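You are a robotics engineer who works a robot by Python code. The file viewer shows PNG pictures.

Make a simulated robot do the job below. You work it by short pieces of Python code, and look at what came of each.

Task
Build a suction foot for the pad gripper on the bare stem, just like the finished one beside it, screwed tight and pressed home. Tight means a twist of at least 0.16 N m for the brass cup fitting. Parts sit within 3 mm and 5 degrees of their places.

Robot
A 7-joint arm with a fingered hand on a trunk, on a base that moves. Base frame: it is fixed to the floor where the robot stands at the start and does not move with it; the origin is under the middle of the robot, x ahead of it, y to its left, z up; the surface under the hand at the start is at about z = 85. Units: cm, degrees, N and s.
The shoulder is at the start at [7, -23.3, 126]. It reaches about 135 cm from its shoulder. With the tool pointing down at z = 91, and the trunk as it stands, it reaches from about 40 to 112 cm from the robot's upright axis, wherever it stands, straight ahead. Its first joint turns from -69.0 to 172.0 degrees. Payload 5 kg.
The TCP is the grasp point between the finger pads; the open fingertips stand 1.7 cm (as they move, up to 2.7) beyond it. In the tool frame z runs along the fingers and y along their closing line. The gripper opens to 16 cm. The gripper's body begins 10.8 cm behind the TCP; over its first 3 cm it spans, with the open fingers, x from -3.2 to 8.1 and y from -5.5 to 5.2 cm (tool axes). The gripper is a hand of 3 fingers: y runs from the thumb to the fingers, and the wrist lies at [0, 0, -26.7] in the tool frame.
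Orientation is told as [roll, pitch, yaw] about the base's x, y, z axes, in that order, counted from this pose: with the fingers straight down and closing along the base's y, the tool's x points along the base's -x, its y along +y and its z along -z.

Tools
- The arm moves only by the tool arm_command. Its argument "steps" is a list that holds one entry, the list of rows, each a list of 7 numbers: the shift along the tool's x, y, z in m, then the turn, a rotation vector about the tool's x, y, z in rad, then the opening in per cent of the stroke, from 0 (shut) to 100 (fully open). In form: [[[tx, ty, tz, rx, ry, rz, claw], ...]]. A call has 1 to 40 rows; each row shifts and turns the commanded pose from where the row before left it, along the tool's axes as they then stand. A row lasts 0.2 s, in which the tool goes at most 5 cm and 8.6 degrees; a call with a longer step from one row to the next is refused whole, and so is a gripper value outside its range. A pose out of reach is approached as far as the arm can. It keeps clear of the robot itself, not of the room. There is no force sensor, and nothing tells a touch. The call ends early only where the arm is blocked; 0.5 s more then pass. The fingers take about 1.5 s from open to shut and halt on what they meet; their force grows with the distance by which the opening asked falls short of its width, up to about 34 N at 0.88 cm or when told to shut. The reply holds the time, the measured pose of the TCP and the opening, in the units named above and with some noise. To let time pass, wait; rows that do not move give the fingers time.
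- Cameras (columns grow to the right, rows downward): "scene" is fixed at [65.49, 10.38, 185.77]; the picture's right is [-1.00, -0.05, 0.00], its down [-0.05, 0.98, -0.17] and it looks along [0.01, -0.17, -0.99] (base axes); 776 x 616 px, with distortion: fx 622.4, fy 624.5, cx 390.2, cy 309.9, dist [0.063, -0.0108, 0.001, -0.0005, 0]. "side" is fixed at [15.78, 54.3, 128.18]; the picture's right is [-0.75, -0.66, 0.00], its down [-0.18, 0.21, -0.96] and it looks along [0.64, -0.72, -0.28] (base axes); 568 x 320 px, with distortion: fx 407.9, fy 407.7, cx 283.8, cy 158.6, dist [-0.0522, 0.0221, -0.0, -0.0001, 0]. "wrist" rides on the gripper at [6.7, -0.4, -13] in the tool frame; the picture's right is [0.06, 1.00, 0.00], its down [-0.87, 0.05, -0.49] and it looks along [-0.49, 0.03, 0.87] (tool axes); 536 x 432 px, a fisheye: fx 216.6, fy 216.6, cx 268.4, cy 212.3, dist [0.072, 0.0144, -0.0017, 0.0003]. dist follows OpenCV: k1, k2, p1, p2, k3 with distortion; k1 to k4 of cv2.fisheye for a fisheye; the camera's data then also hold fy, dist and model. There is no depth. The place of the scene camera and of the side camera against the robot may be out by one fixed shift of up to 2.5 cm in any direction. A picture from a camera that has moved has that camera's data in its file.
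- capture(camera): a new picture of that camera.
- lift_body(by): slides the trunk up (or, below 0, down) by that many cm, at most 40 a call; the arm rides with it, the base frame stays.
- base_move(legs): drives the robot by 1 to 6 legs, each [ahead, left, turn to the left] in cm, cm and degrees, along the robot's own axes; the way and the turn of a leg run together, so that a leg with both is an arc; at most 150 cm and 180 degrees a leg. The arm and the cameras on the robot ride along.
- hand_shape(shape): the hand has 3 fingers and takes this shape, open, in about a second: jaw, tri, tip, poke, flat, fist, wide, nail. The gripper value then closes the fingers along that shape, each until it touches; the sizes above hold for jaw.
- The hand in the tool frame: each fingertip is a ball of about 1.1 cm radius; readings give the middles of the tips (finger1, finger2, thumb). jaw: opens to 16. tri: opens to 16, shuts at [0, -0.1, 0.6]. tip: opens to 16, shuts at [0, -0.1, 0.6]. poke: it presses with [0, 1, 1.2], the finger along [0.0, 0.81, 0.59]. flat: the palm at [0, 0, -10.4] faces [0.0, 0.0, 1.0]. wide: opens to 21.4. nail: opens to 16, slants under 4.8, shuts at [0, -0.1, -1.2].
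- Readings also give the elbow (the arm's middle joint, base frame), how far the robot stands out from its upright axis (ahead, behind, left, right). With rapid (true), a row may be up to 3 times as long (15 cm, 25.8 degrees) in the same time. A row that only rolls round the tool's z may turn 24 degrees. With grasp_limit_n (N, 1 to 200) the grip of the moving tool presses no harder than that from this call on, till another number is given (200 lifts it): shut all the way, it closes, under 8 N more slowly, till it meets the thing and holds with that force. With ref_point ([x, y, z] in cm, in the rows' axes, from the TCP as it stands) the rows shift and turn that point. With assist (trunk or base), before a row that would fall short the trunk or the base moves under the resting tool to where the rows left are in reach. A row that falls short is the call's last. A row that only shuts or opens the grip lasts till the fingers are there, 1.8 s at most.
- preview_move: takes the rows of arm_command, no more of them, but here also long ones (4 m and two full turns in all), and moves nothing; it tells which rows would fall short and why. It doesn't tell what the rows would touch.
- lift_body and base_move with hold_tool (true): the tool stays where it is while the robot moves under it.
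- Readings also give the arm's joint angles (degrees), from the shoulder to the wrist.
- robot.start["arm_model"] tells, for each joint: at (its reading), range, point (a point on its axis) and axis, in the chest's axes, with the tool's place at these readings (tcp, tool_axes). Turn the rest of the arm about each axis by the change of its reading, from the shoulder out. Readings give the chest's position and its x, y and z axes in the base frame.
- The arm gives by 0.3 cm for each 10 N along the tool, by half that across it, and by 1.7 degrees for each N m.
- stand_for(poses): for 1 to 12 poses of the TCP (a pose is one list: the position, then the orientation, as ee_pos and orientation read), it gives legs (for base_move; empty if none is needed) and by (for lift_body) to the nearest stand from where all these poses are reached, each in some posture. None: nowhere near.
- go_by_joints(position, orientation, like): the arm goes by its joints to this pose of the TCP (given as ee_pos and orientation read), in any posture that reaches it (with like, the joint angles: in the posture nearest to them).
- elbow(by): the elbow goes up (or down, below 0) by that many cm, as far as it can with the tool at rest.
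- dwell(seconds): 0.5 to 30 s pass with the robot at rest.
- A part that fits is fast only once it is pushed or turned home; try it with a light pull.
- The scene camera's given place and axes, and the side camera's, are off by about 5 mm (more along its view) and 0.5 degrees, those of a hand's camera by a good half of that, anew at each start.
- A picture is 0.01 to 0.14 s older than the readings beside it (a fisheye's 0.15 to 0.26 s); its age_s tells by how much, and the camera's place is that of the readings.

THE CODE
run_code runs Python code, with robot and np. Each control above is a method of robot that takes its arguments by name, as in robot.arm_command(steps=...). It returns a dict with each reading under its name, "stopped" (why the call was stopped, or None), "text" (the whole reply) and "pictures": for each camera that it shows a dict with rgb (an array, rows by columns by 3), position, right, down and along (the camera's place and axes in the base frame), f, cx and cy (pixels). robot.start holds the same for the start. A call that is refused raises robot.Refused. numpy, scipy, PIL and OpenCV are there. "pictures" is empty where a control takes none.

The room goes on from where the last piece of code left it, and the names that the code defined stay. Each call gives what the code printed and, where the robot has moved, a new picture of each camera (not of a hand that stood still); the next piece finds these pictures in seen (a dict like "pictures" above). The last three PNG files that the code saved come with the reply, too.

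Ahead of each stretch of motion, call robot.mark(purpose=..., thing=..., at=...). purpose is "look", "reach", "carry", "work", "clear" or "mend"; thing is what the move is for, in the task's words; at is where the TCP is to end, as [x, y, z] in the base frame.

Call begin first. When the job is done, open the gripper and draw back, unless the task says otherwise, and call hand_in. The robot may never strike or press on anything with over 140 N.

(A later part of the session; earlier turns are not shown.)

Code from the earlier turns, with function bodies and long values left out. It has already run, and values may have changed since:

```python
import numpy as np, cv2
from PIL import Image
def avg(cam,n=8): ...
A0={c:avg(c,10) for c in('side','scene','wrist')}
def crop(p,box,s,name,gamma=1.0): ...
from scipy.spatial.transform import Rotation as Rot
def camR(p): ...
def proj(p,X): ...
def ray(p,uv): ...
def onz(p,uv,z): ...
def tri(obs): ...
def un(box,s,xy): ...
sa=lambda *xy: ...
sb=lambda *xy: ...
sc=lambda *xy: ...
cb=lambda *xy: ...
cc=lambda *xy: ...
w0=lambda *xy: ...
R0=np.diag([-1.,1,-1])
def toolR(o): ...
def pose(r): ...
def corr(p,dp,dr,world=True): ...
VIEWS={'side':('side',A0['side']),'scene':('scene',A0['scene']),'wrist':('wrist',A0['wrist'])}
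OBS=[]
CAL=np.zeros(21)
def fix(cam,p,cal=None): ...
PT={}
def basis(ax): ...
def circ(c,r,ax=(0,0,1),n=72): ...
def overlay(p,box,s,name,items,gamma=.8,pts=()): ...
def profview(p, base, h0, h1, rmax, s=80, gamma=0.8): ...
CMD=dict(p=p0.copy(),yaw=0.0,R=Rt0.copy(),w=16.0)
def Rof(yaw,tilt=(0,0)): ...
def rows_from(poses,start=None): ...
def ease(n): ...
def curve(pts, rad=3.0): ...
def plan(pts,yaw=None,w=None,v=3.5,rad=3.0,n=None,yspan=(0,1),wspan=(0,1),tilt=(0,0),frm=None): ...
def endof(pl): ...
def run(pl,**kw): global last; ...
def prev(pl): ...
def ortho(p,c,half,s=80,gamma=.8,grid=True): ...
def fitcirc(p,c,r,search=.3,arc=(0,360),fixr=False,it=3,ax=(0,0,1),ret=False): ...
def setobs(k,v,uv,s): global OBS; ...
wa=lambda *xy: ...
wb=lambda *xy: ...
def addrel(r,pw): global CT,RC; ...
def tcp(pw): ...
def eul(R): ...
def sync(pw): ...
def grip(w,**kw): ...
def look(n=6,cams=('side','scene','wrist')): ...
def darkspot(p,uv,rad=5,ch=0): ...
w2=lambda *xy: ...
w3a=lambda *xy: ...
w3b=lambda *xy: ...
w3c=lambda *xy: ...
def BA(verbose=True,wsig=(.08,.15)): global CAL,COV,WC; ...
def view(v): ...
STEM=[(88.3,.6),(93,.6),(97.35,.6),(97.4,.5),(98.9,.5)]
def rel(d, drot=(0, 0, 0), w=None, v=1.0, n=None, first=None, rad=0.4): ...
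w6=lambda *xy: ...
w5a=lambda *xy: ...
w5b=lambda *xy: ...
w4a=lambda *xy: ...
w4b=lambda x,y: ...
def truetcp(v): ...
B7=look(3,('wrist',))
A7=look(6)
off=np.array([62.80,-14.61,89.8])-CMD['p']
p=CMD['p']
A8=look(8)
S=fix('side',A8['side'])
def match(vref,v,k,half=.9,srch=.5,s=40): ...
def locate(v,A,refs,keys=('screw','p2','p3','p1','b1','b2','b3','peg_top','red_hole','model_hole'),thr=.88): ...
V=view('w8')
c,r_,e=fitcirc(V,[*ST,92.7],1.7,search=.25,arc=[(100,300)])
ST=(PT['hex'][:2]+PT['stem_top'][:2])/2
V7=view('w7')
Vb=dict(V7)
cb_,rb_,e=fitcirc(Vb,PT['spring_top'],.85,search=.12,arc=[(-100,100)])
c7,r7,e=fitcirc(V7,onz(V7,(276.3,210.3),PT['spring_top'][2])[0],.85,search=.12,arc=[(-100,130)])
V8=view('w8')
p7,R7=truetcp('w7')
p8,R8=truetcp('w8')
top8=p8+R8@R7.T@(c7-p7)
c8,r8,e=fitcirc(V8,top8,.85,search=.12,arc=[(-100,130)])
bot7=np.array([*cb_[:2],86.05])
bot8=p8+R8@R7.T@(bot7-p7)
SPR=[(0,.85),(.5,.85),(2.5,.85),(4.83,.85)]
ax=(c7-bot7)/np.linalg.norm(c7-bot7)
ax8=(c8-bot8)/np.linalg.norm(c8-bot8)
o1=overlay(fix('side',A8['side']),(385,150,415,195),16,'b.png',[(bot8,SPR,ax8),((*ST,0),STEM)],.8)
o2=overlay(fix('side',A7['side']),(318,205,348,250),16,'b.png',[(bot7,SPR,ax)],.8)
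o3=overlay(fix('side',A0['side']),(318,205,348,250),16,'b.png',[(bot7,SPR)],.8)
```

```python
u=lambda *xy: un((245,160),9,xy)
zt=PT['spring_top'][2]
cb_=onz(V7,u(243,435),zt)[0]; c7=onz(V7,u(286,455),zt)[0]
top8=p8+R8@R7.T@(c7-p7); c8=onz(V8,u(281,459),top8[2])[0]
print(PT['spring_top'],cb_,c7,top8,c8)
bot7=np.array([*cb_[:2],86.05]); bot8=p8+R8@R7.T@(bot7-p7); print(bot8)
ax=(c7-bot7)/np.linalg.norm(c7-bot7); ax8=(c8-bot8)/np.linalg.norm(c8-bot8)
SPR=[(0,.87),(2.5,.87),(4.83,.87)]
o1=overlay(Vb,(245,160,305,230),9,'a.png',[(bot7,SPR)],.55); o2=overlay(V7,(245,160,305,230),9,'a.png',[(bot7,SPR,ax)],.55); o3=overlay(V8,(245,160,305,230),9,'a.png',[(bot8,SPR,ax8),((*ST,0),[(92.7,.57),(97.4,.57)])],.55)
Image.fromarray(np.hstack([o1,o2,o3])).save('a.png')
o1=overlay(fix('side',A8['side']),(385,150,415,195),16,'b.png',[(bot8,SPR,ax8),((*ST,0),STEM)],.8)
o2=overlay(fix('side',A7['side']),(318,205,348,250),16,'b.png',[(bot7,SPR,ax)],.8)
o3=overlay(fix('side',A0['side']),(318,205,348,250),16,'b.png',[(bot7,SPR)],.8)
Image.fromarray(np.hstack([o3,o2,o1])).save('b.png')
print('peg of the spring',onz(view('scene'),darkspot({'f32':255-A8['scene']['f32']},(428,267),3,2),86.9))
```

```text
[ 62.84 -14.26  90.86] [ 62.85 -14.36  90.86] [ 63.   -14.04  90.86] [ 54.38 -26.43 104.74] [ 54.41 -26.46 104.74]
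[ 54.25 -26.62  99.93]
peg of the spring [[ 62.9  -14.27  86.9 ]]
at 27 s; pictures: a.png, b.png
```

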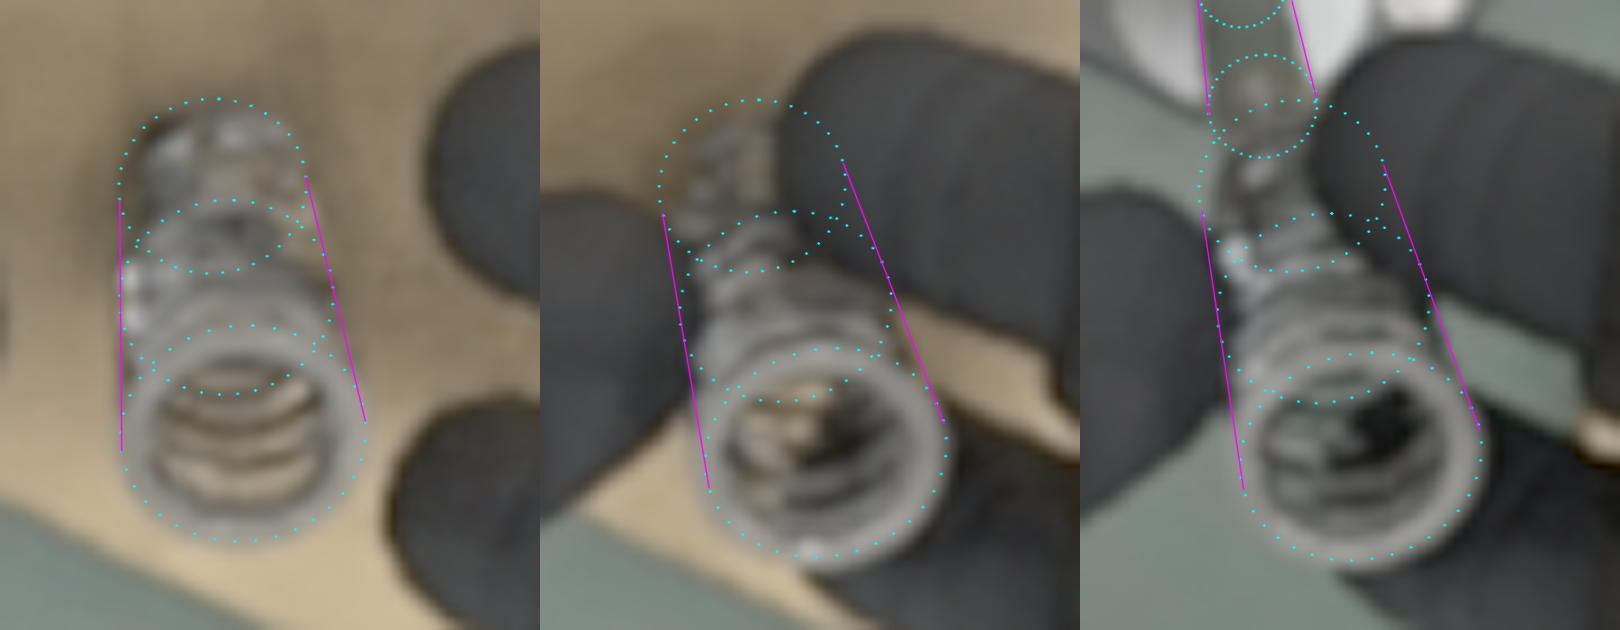

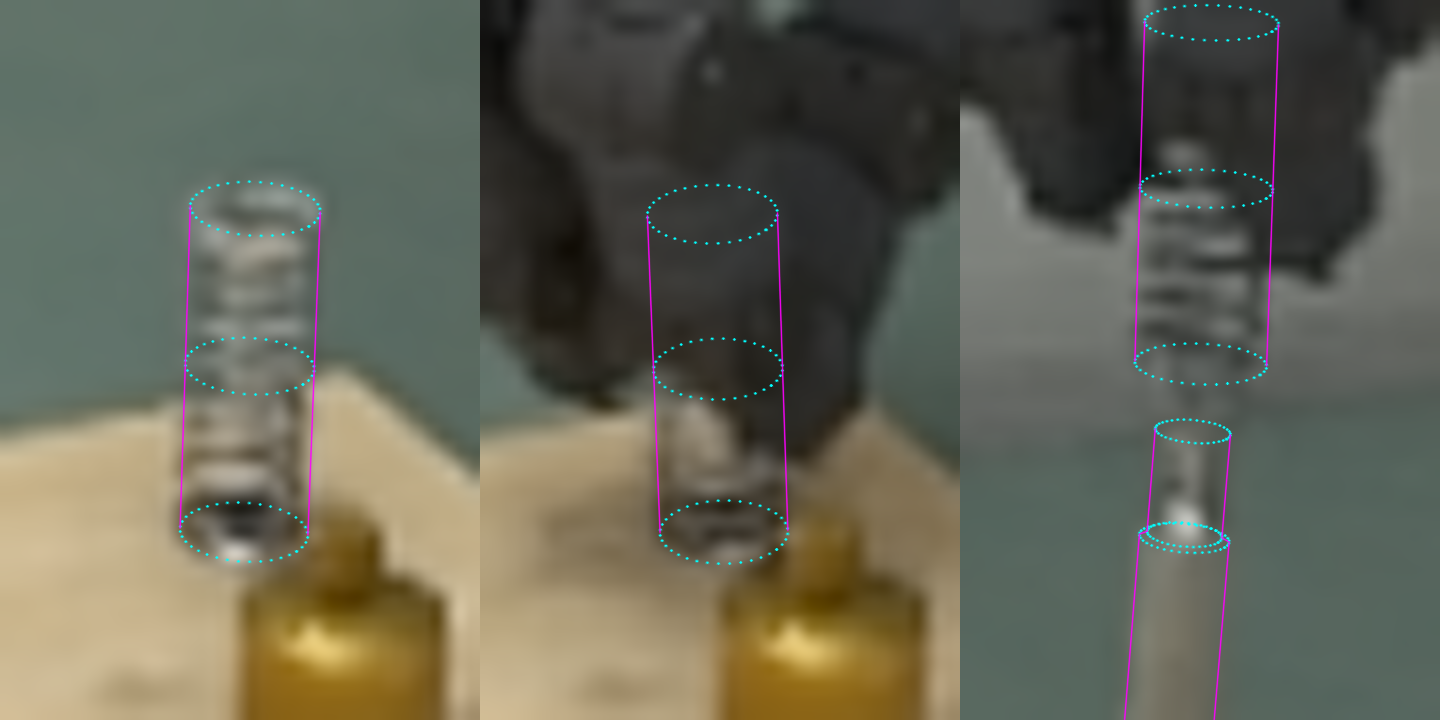

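```python
r=run(rel((-.01,-.27,-3.5),(0.3,-1.7,0),first=(-.01,-.27,-.55),v=.55,rad=.25))
A9=look(6)
S=fix('side',A9['side'])
crop(A9['wrist'],(230,125,315,235),10,'a.png',.55)
Image.fromarray(profview(S,(*ST,0),91,103,3.5,85,.8)).save('b.png')
```

```text
t 29.7 stopped None | cmd [ 54.27 -27.32 100.1 ] yaw 0.0 w 0.00 | ee [54.12, -27.17, 100.09] [4.5, -2.0, 0.1] w 0.59 
  tips [[1.48, 1.07, 0.64], [-1.52, 1.4, 0.71], [0.0, -1.54, 0.39]] j [128.7, 55.1, -122.7, 137.0, -70.0, 13.4, 78.6]
tcp by camera [ 54.22 -27.2  100.12] [ 4.49 -1.94  0.14]
at 30 s; pictures: scene, wrist, side, a.png, b.png
```

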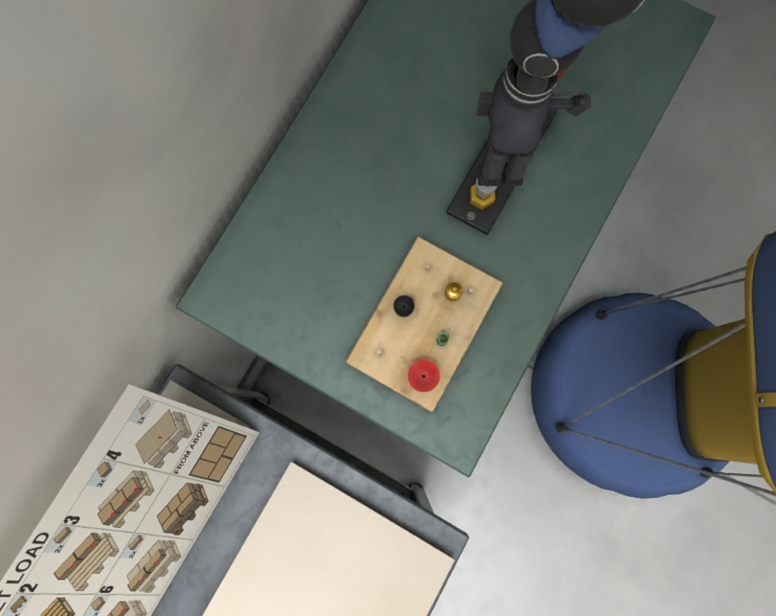

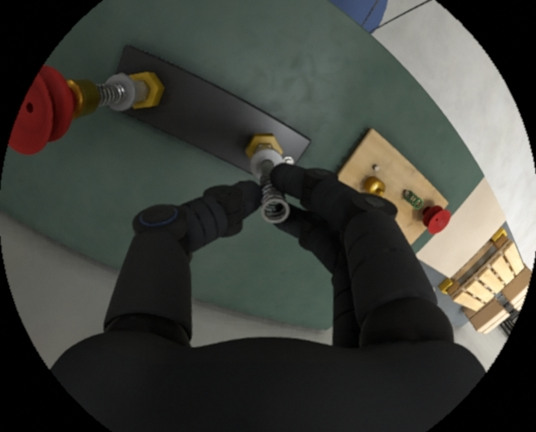

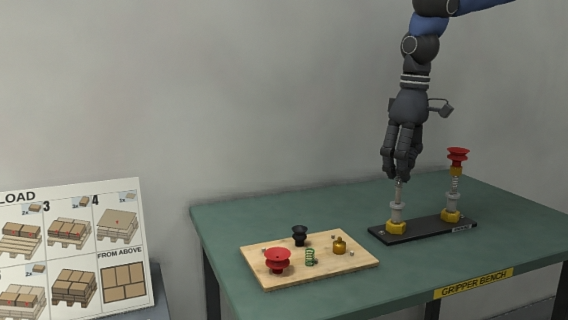

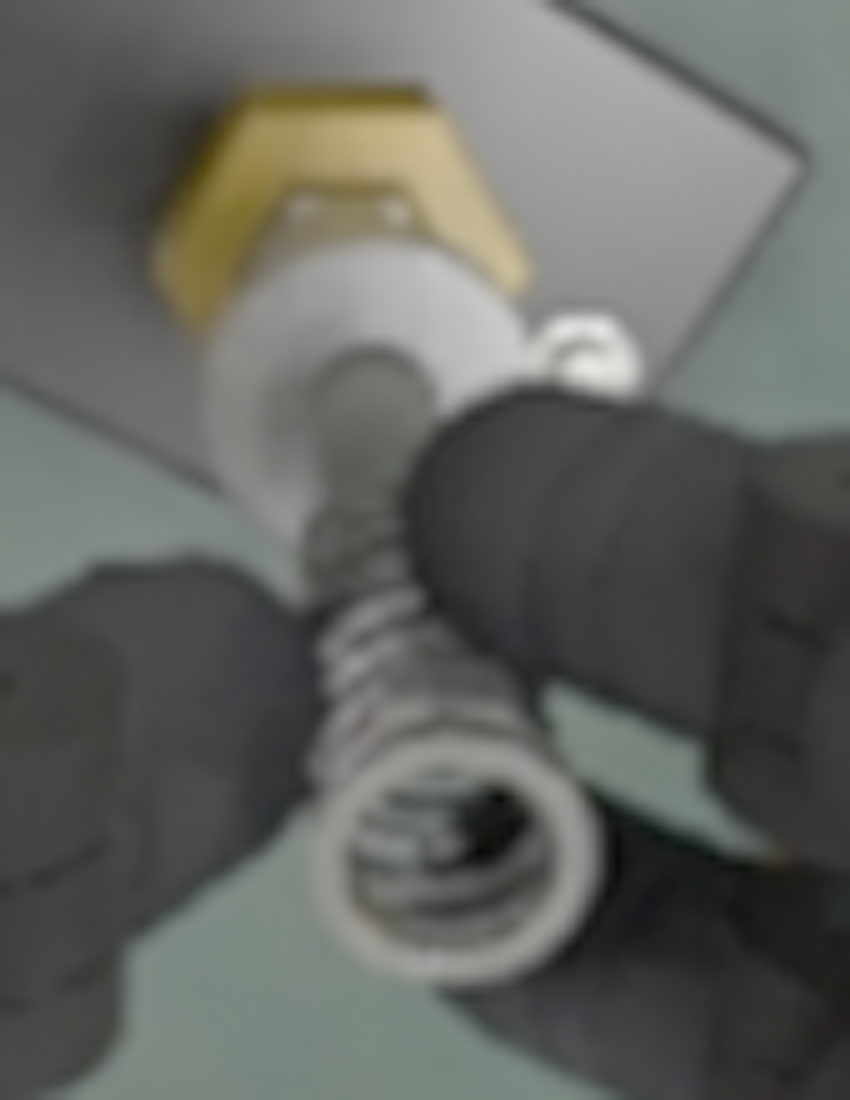

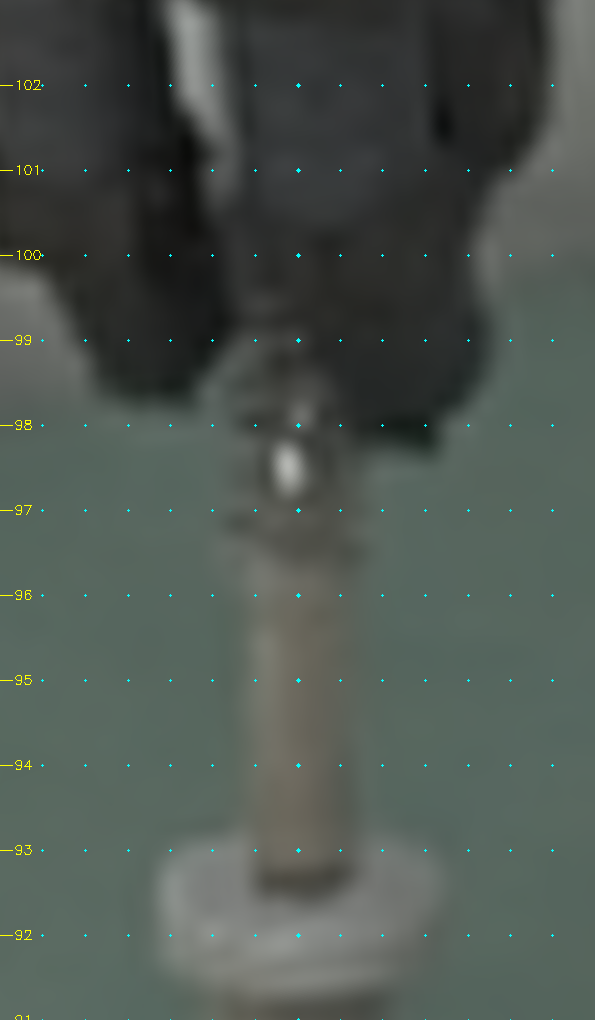

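```python
r=run(rel((-.03,-.04,-3.75),first=(-.03,-.04,-1.0),v=1.1))
A10=look(6)
S=fix('side',A10['side'])
crop(A10['wrist'],(225,135,320,250),9,'a.png',.55)
Image.fromarray(profview(S,(*ST,0),88,100,3.5,85,.8)).save('b.png')
print(last['text'])
```

```text
t 31.2 stopped None | cmd [ 54.24 -27.36  96.35] yaw 0.0 w 0.00 | ee [54.25, -27.34, 96.38] [4.5, -2.0, 0.1] w 0.59 
  tips [[1.48, 1.07, 0.64], [-1.52, 1.4, 0.71], [0.0, -1.54, 0.39]] j [125.1, 55.1, -124.4, 136.9, -68.2, 8.8, 78.0]
tcp by camera [ 54.27 -27.43  96.49] [ 4.52 -1.94  0.04]
t: 31.2
ee_pos: [54.25, -27.34, 96.38]
orientation: [4.5, -2.0, 0.1]
width: 0.59
shape: jaw
fingertips: [[1.48, 1.07, 0.64], [-1.52, 1.4, 0.71], [0.0, -1.54, 0.39]]
joint angles: [125.1, 55.1, -124.4, 136.9, -68.2, 8.8, 78.0]
elbow: [36.84, -67.56, 144.2]
joints allow a turn about the tool's z of: [90.0, -250.0]
trunk travel left (down, up): [-65.0, 29.0]
robot x, y, heading: [0.18, -0.09, 0.1]
stands out: [58.4, 28.0, 28.0, 77.5]
chest position: [0.45, -0.67, 125.99]
chest axes: [[1.0, 0.0, -0.0034], [0.0, 1.0, 0.0047], [0.0034, -0.0047, 1.0]]
at 31 s; pictures: scene, wrist, side, a.png, b.png
```

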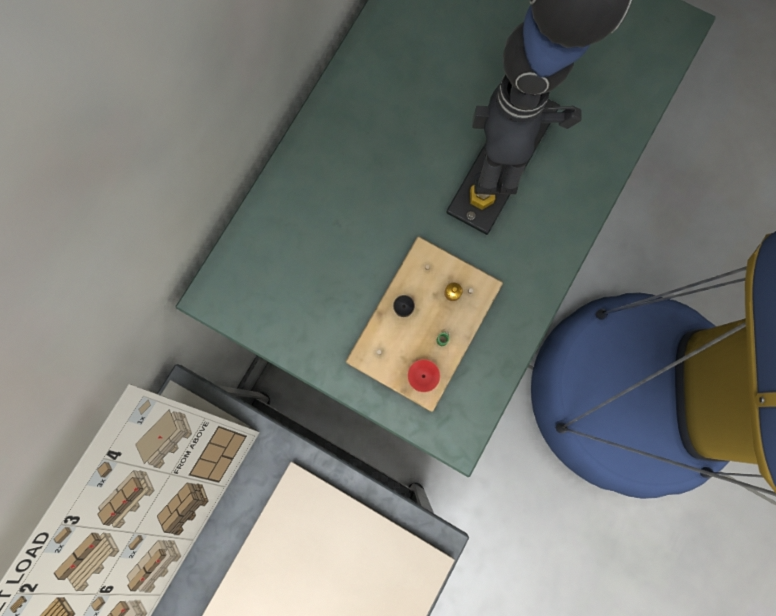

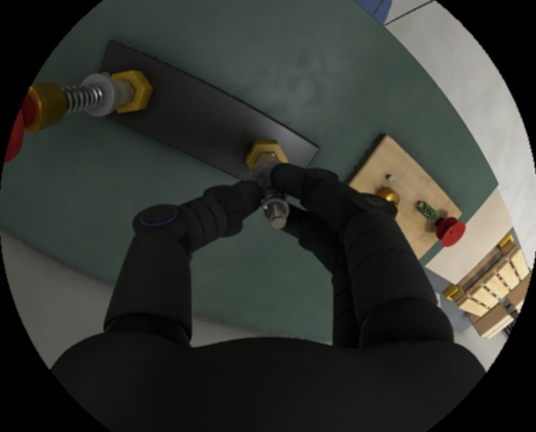

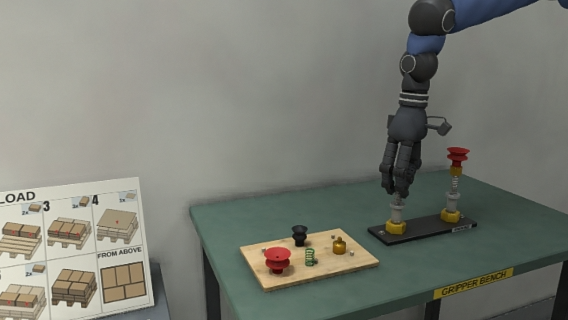

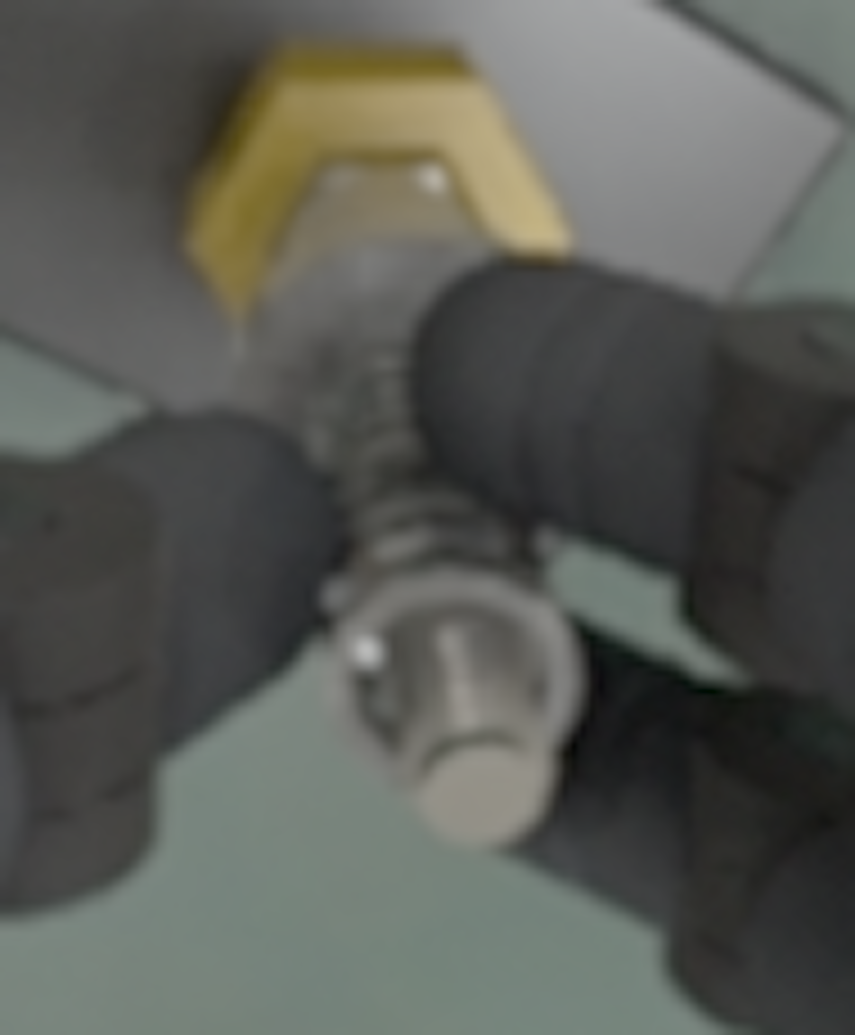

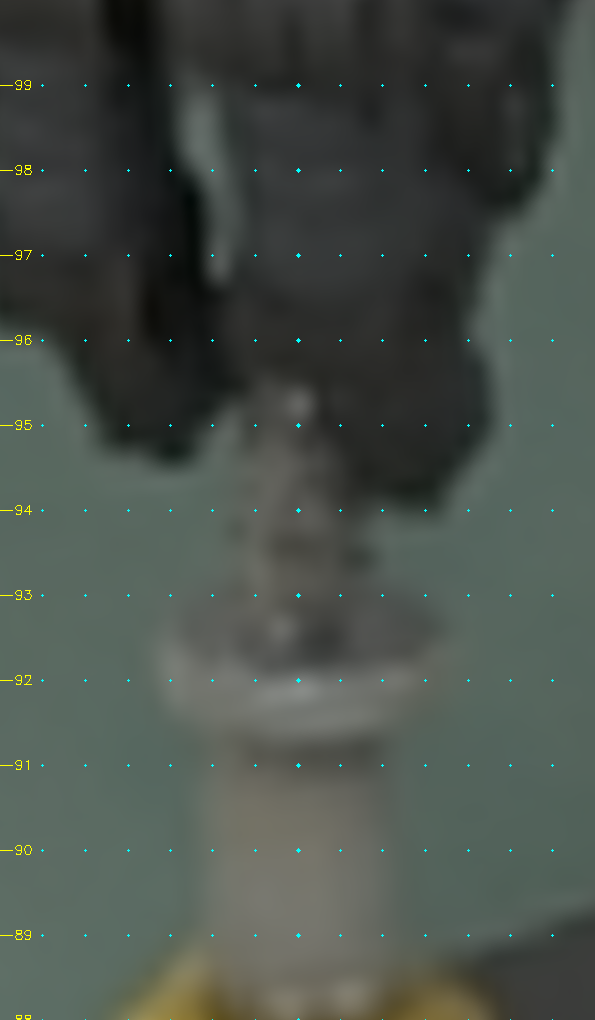

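```python
def trap(n,k=3):
    v=np.minimum(1,np.minimum((np.arange(n)+1)/(k+1),(n-np.arange(n))/(k+1))); return np.cumsum(v)/v.sum()
def Rtool(yaw,roll=0,pitch=0): return toolR([roll,pitch,yaw])
def own(R,yaw):
    # lean of the hand in its own (yaw-free) frame
    return Rot.from_matrix(Rot.from_euler('z',-yaw,degrees=True).as_matrix()@R@R0.T).as_rotvec()
def travel(pts,yaw,lean=(0,0),w=None,n=20,rad=3,yrows=None,wspan=(0,1),k=3):
    f=CMD; w=f['w'] if w is None else w; c,L=curve([f['p']]+list(pts),rad); s=trap(n,max(k,n//5))
    a,b=(0,n) if yrows is None else yrows; sy=np.r_[np.zeros(a),trap(b-a,k),np.ones(n-b)]
    l0=own(f['R'],f['yaw']); l1=np.radians([lean[0],lean[1],0]); out=[]
    for i in range(n):
        y=f['yaw']+sy[i]*(yaw-f['yaw']); bb=np.clip(((i+1)/n-wspan[0])/(wspan[1]-wspan[0]),0,1)
        out.append((np.array([np.interp(s[i]*L[-1],L,c[:,j]) for j in range(3)]),Rot.from_euler('z',y,degrees=True).as_matrix()@Rot.from_rotvec(l0+sy[i]*(l1-l0)).as_matrix()@R0,f['w']+bb*(w-f['w']),y))
    rr=np.array(rows_from([x[:3] for x in out])); print('max step cm %.2f deg %.2f'%(100*np.linalg.norm(rr[:,:3],axis=1).max(),np.degrees(np.linalg.norm(rr[:,3:6],axis=1).max())))
    return out
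robot.mark(purpose='clear',thing='steel spring',at=[54.2,-27.3,102])
r=grip(3.4)
CMD.update(p=np.array([54.24,-27.36,96.42]),R=toolR([4.5,-1.96,.08]))
br=np.array([*PT['brass_top'][:2],87.58]); Rg=Rtool(200,2.7); gp=br-Rg@np.array([-.05,.17,.57]); print(gp)
robot.mark(purpose='reach',thing='brass cup fitting',at=gp.round(1).tolist())
p=CMD['p']
pl=travel([(p[0],p[1]+.1,104.5),(gp[0],gp[1],102),(gp[0],gp[1],92.0)],200,(2.7,0),n=30,yrows=(3,30),rad=2.8)
r=run(pl)
A11=look(6)
W=fix('wrist',A11['wrist']); S=fix('side',A11['side'])
overlay(W,(130,40,536,300),3.4,'a.png',[],.6,pts=[PT[k] for k in PT])
Image.fromarray(np.hstack([profview(S,(*ST,0),85,101,3.5,65,.8),profview(S,PT['model_rim'],85,101,3.5,65,.8)])).save('b.png')
```

```text
t 32.5 stopped None | cmd [ 54.24 -27.36  96.35] yaw 0.0 w 3.40 | ee [54.25, -27.35, 96.4] [4.5, -2.0, 0.1] w 3.46 
  tips [[1.5, 2.83, 0.59], [-1.49, 2.81, 0.58], [0.03, -2.87, 0.51]] j [125.1, 55.1, -124.4, 136.9, -68.2, 8.8, 78.0]
[ 58.51 -10.09  88.14]
max step cm 1.41 deg 8.33
t 39.0 stopped None | cmd [ 58.51 -10.09  92.  ] yaw 200.0 w 3.40 | ee [58.28, -10.05, 91.92] [2.8, -0.3, -160.0] w 3.43 
  tips [[1.5, 2.83, 0.59], [-1.49, 2.81, 0.58], [0.03, -2.87, 0.51]] j [121.5, 24.3, -127.2, 128.3, -58.0, 8.8, -103.1]
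tcp by camera [58.27 -9.96 91.84] [   2.7    -0.37 -159.92]
at 39 s; pictures: scene, wrist, side, a.png, b.png
```

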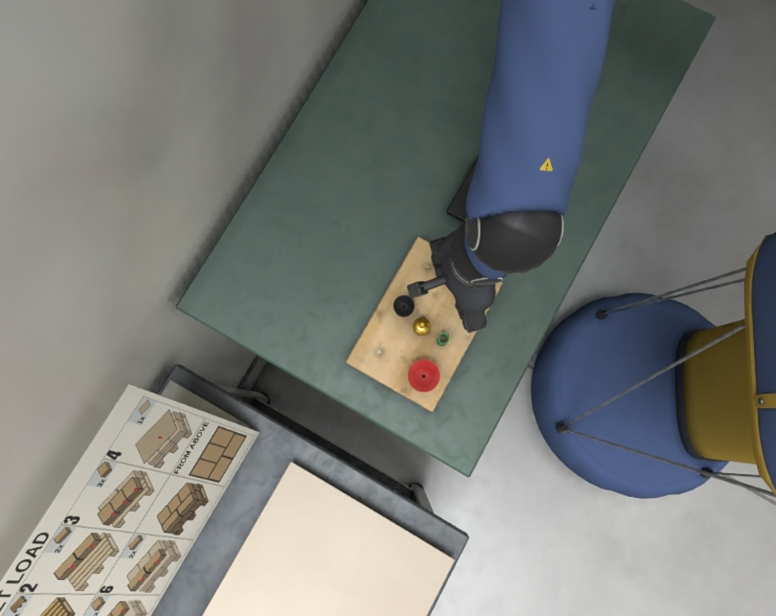

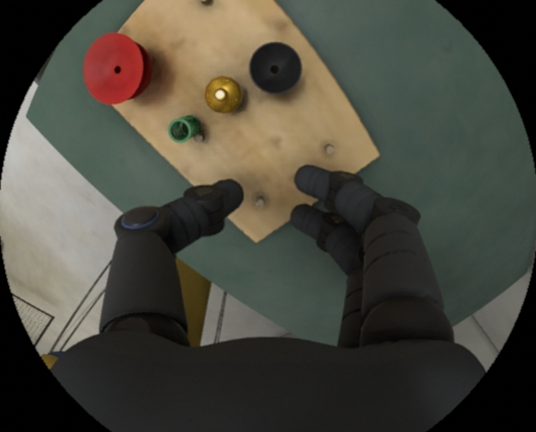

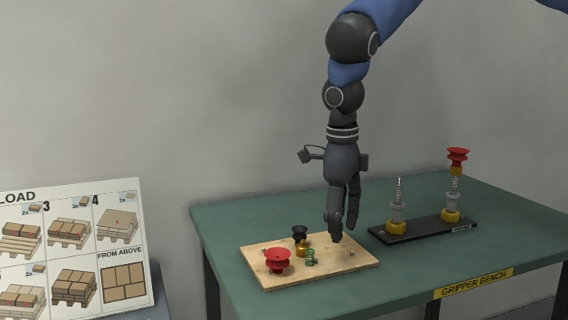

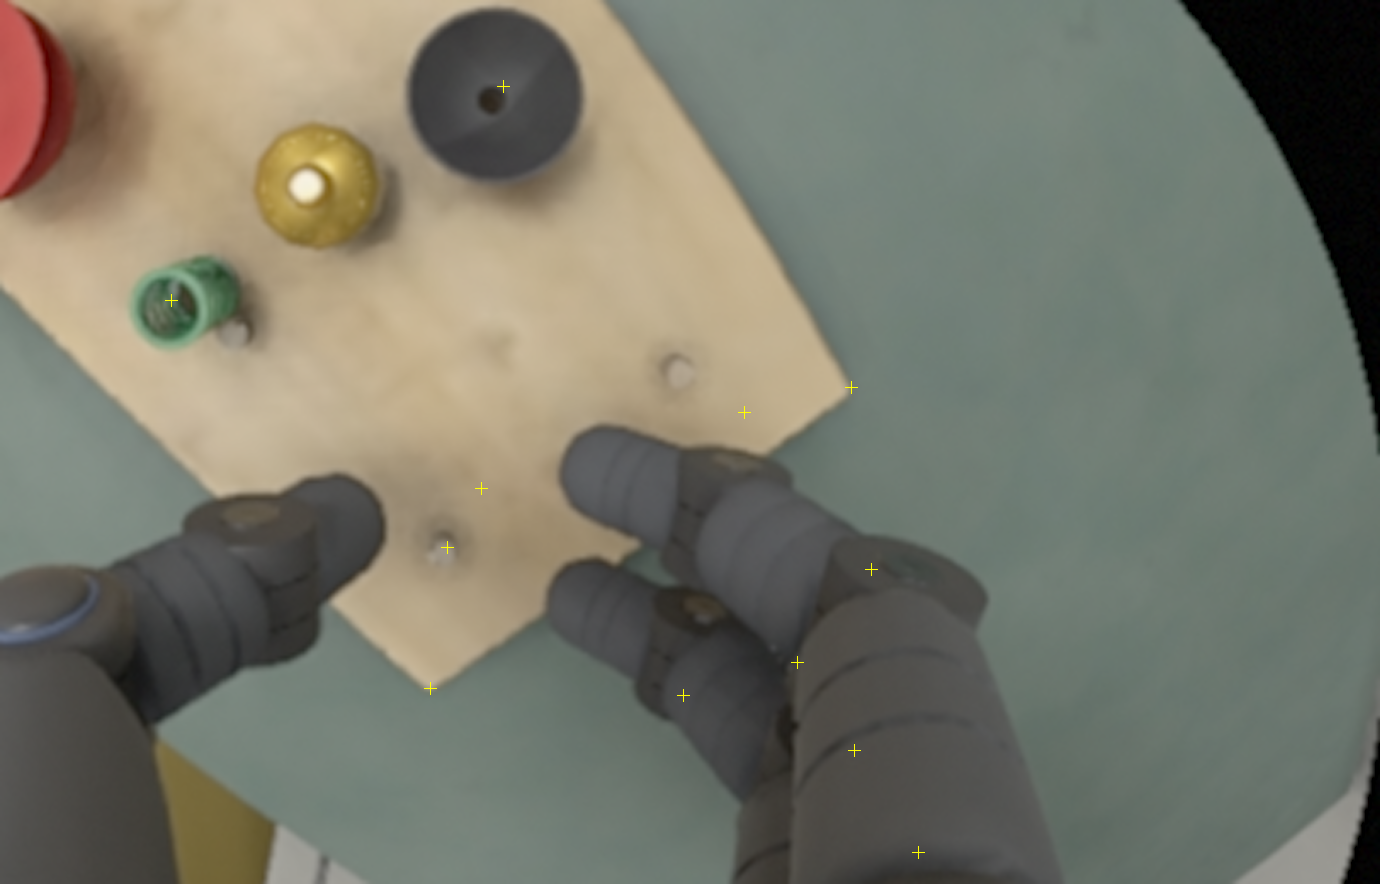

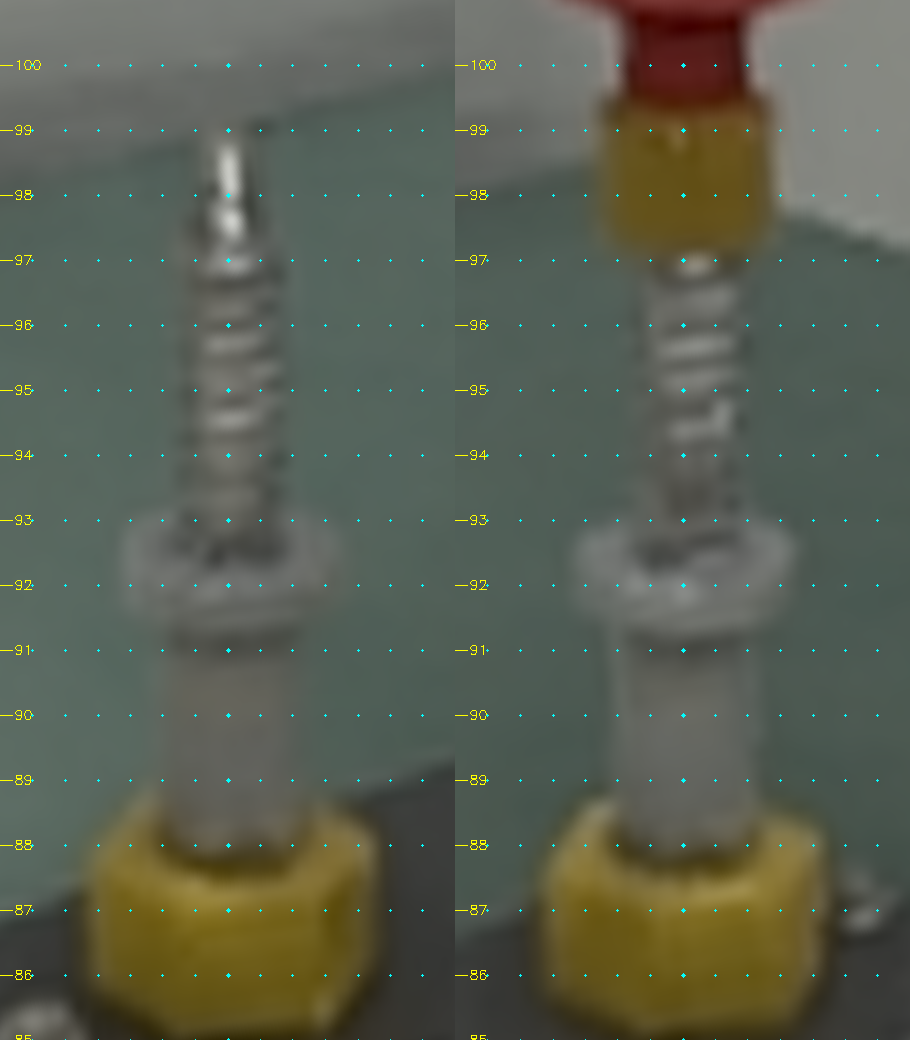

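```python
B11={c:avg(c,6) for c in('scene','wrist','side')}
print('moved between captures?',np.abs(B11['wrist']['f32'][75:115,200:250]-A11['wrist']['f32'][75:115,200:250]).mean())
VIEWS['w11']=('wrist',A11['wrist'])
w11=lambda *xy: un((130,40),3.4,xy)
for k,uv,s in[('b1',w11(853,388),.8),('b2',w11(432,692),.8),('peg_top',w11(439,552),.4),('green_top',w11(169,309),.3)]: setobs(k,'w11',uv,s)
setobs('red_hole','w11',darkspot(A11['wrist'],(118,70),6),.2)
V=fix('wrist',A11['wrist'])
for k,rr in[('red_rim',2.48),('black_rim',1.66)]:
    c,r_,e=fitcirc(V,PT[k],rr,search=.35,it=4); print(k,c,r_,e); setobs(k,'w11',proj(V,c)[0],.3)
BA(False); print('w11',WC['w11'],truetcp('w11')[0],eul(truetcp('w11')[1]),'cal',np.round(CAL[15:],2))
V=view('w11'); C=fix('scene',A11['scene']); S=fix('side',A11['side'])
bt=onz(V,w11(307,186),PT['brass_top'][2])[0]; print('barb',bt, 'old',PT['brass_top'])
c,r_,e=fitcirc(V,[*bt[:2],88.1],1.3,search=.15); print('body wrist',c,r_,e)
c2,r2,e=fitcirc(C,[*bt[:2],87.6],1.3,search=.25); print('body scene',c2,r2,e)
for k in('green_top','black_rim','red_rim'): print(k,PT[k],np.linalg.norm(PT[k][:2]-bt[:2]),np.degrees(np.arctan2(*(PT[k][:2]-bt[:2])[::-1])))
gpeg=onz(V,w11(235,331),86.9)[0]; print('peg',gpeg,np.linalg.norm(gpeg[:2]-bt[:2]),np.degrees(np.arctan2(*(gpeg[:2]-bt[:2])[::-1])))
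Image.fromarray(ortho(V,[*bt[:2],88.1],9,55)).save('a.png')
crop(A11['side'],(255,205,365,285),10,'b.png')
o1=crop(A10['scene'],(340,230,510,420),4,'c.png'); o2=crop(A11['scene'],(340,230,510,420),4,'c.png'); Image.fromarray(np.clip(np.hstack([o1,o2]),0,255).astype(np.uint8)).save('c.png')
```

```text
moved between captures? 0.6601944
red_rim [62.7   3.62 89.89] 2.508305109550781 0.007106068516243846
black_rim [66.26 -7.11 89.85] 1.6705249933635784 0.00853150661967561
w11 [ 0.04 -0.01  0.03 -0.03  0.08 -0.08] [58.31 -9.94 91.86] [   2.66   -0.34 -160.03] cal [ 0.04  0.22 -0.12  0.2  -0.06  0.02]
barb [63.39 -4.38 89.26] old [ 58.46 -10.25  89.26]
body wrist [63.39 -4.38 88.1 ] 1.3650397494080213 0.015642198313832956
body scene [63.38 -4.46 87.6 ] 1.342257026255957 0.030471464890004074
green_top [59.97 -2.36 89.16] 3.973372941296229 149.4904219624209
black_rim [66.39 -7.12 89.88] 4.064374680834144 -42.44019469031299
red_rim [62.85  3.64 89.91] 8.043127730116188 93.86572178391323
peg [59.39 -3.5  86.9 ] 4.097321743431698 167.64213235996485
at 39 s; pictures: a.png, b.png, c.png
```

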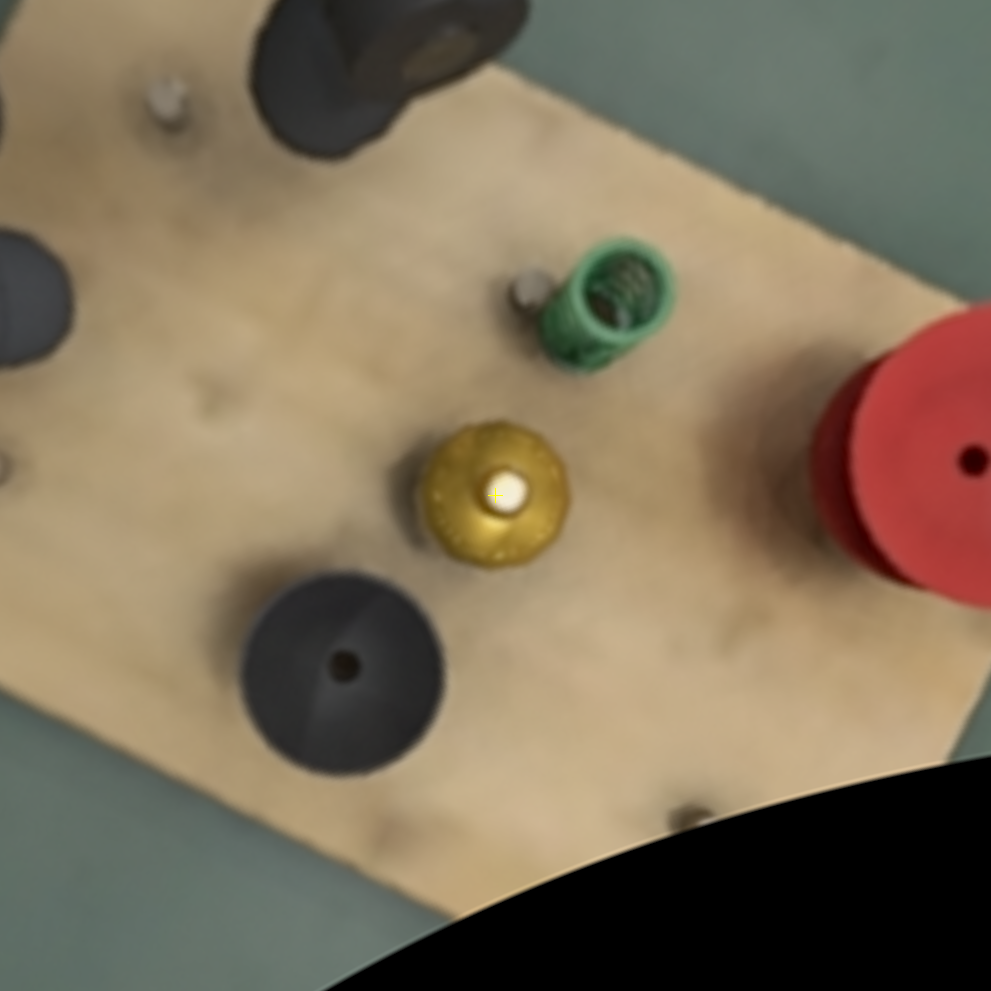

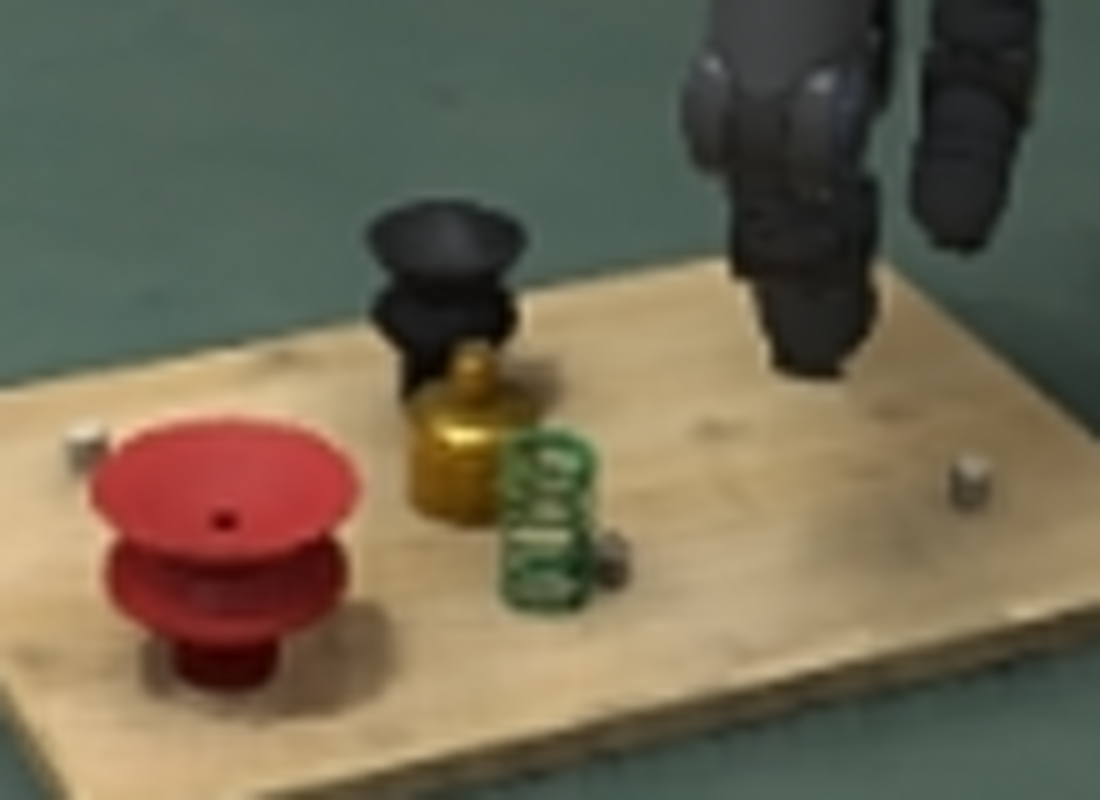

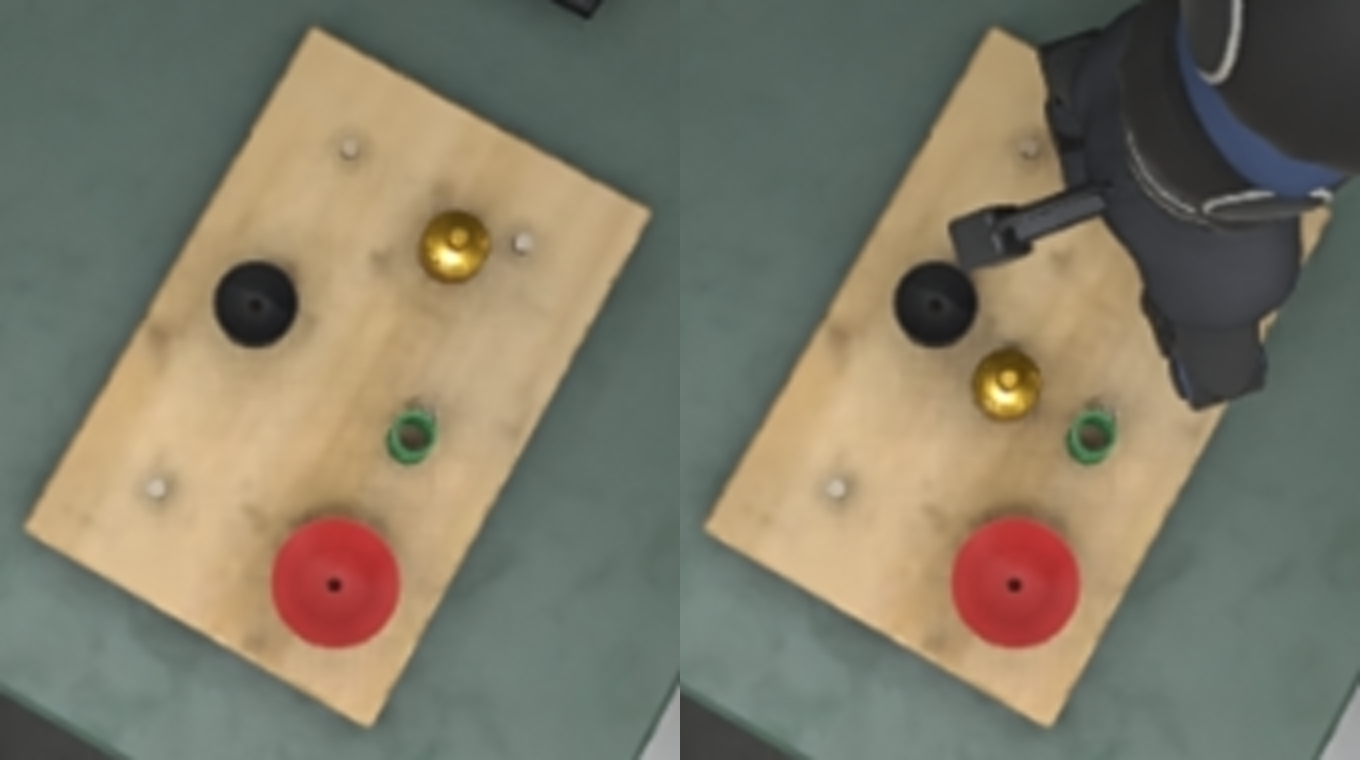

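```python
BR=np.array([63.39,-4.39,87.56]); Rg=Rtool(135,2.7); gp=BR-Rg@np.array([-.03,.17,.57]); print(gp)
robot.mark(purpose='reach',thing='brass cup fitting',at=gp.round(1).tolist())
pt,Rt=truetcp('w11'); CMD.update(p=pt,R=Rt,yaw=200+(eul(Rt)[2]+160))
pl=travel([(pt+gp)/2*np.array([1,1,0])+[0,0,93.2],(gp[0],gp[1],92.8),(gp[0],gp[1],91.5)],135,(2.7,0),n=11,yrows=(0,10),rad=1.5,k=2)
r=run(pl)
A12=look(6)
W=fix('wrist',A12['wrist'])
overlay(W,(130,60,400,290),4.5,'a.png',[],.6,pts=[PT[k] for k in PT]+[[*BR[:2],89.26]])
```

```text
[63.55 -4.27 88.12]
max step cm 0.98 deg 8.12
t 41.4 stopped None | cmd [63.55 -4.27 91.5 ] yaw 135.0 w 3.40 | ee [63.69, -4.44, 91.55] [2.7, -0.1, 135.2] w 3.43 
  tips [[1.5, 2.83, 0.59], [-1.49, 2.81, 0.58], [0.03, -2.87, 0.51]] j [115.7, 20.8, -121.2, 117.5, -62.4, 13.6, -42.5]
tcp by camera [63.57 -4.22 91.54] [  2.72  -0.26 135.26]
at 41 s; pictures: scene, wrist, side, a.png
```

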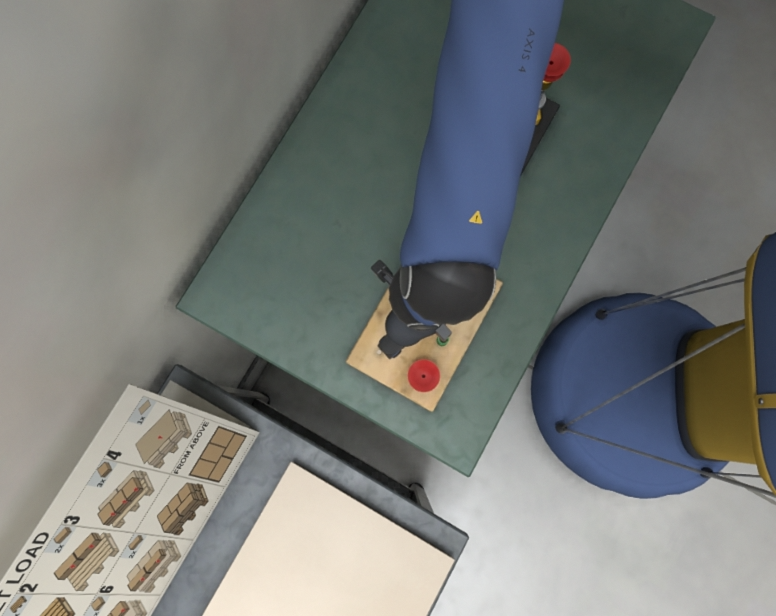

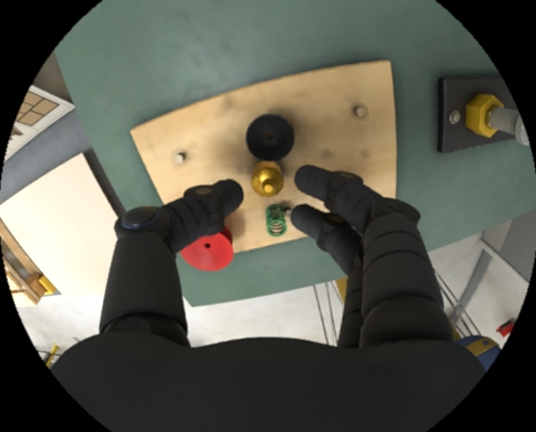

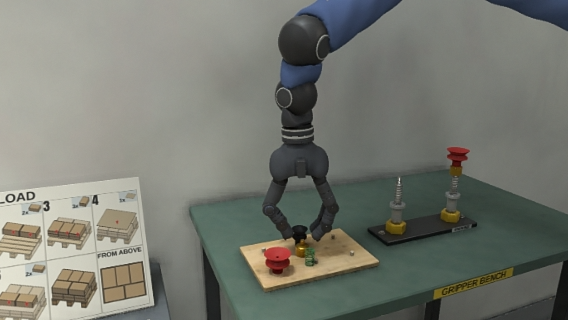

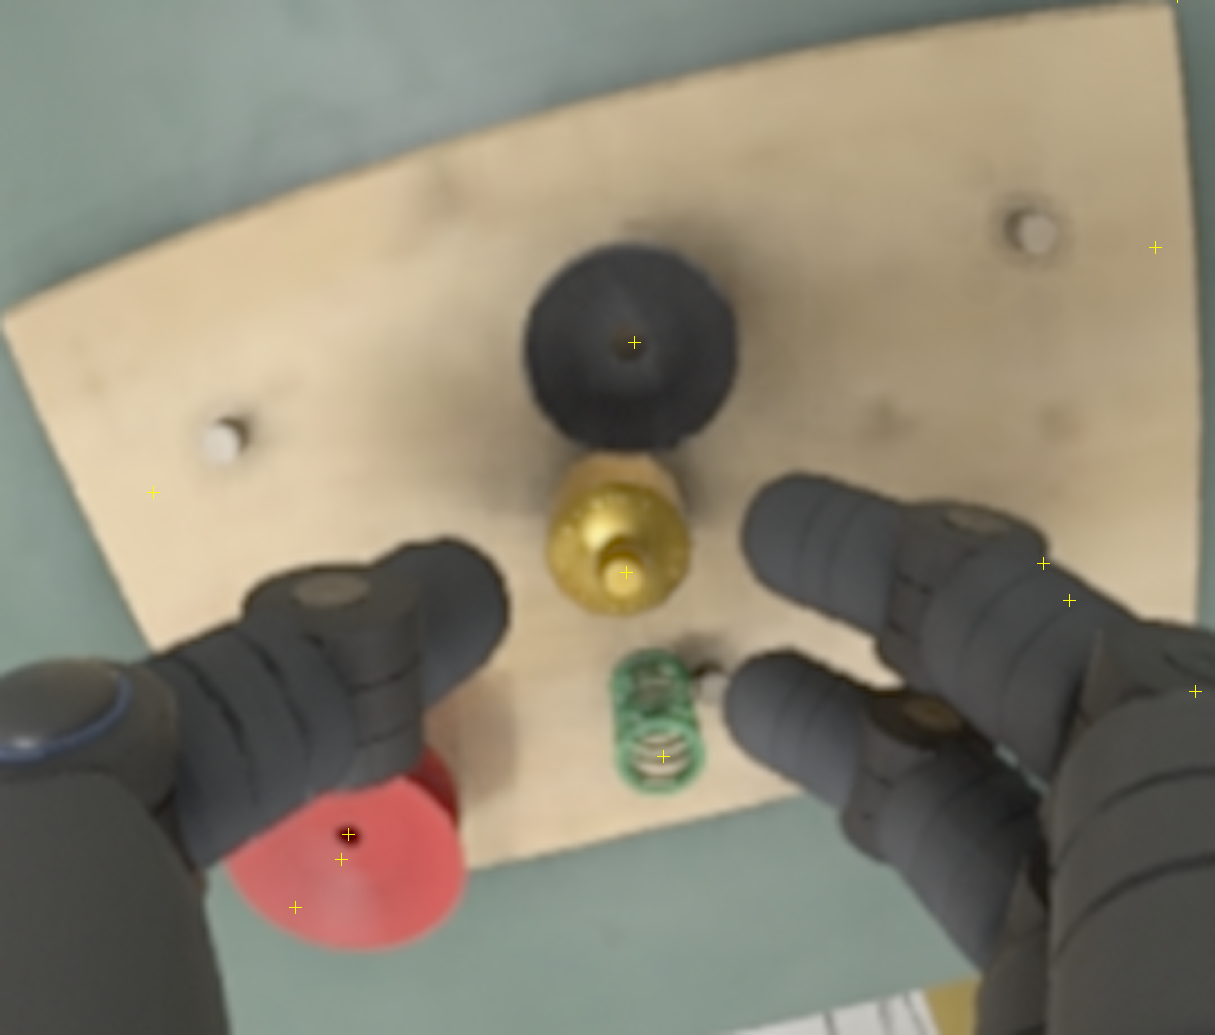

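```python
w12=lambda *xy: un((130,60),4.5,xy)
locate('w12',A12,['w11','w6'],keys=('screw','p2','p1','b1'))
for k,uv,s in[('b1',w12(1174,2),.8),('b4',w12(-2,318),.9),('green_top',w12(659,756),.3),('red_hole',w12(348,836),.25),('peg2',w12(1037,233),.3),('peg3',w12(222,442),.3),('brass2',w12(622,578),.3)]: setobs(k,'w12',uv,s)
setobs('peg2','w11',w11(680,374),.3); setobs('brass2','w11',w11(307,186),.25)
for k,uv in[('peg2',(428,267)),('peg3',(379,352))]: setobs(k,'scene',darkspot({'f32':255-A10['scene']['f32']},uv,2,2),.3)
V=fix('wrist',A12['wrist']); c,r_,e=fitcirc(V,PT['black_rim'],1.66,search=.2); setobs('black_rim','w12',proj(V,c)[0],.3)
BA(False); pt,Rt=truetcp('w12'); print('w12',WC['w12'],pt,eul(Rt),'cal',np.round(CAL[15:],2)); print(PT['brass2'],PT['b1'],PT['stem_top'],PT['hex'])
V=view('w12'); c,r_,e=fitcirc(V,[*PT['brass2'][:2],88.1],1.33,search=.12,arc=(20,250)); print(c,r_,e)
BR=np.array([*PT['brass2'][:2],87.56]); gp=BR-Rg@np.array([-.03,.17,.57]); print(gp,gp-pt)
```

```text
w12 {'b1': 0.99}
w12 [ 0.04 -0.07  0.11  0.01 -0.01  0.01] [63.61 -4.29 91.65] [  2.72  -0.27 135.27] cal [ 0.06  0.19 -0.16  0.24 -0.06  0.05]
[63.37 -4.36 89.3 ] [ 64.45 -19.47  86.01] [ 54.25 -26.7   98.93] [ 54.23 -26.72  87.92]
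[63.41 -4.36 88.1 ] 1.3693025796134353 0.012340758574325483
[63.53 -4.24 88.12] [-0.08  0.05 -3.53]
at 41 s; pictures: none, as the robot has not moved
```

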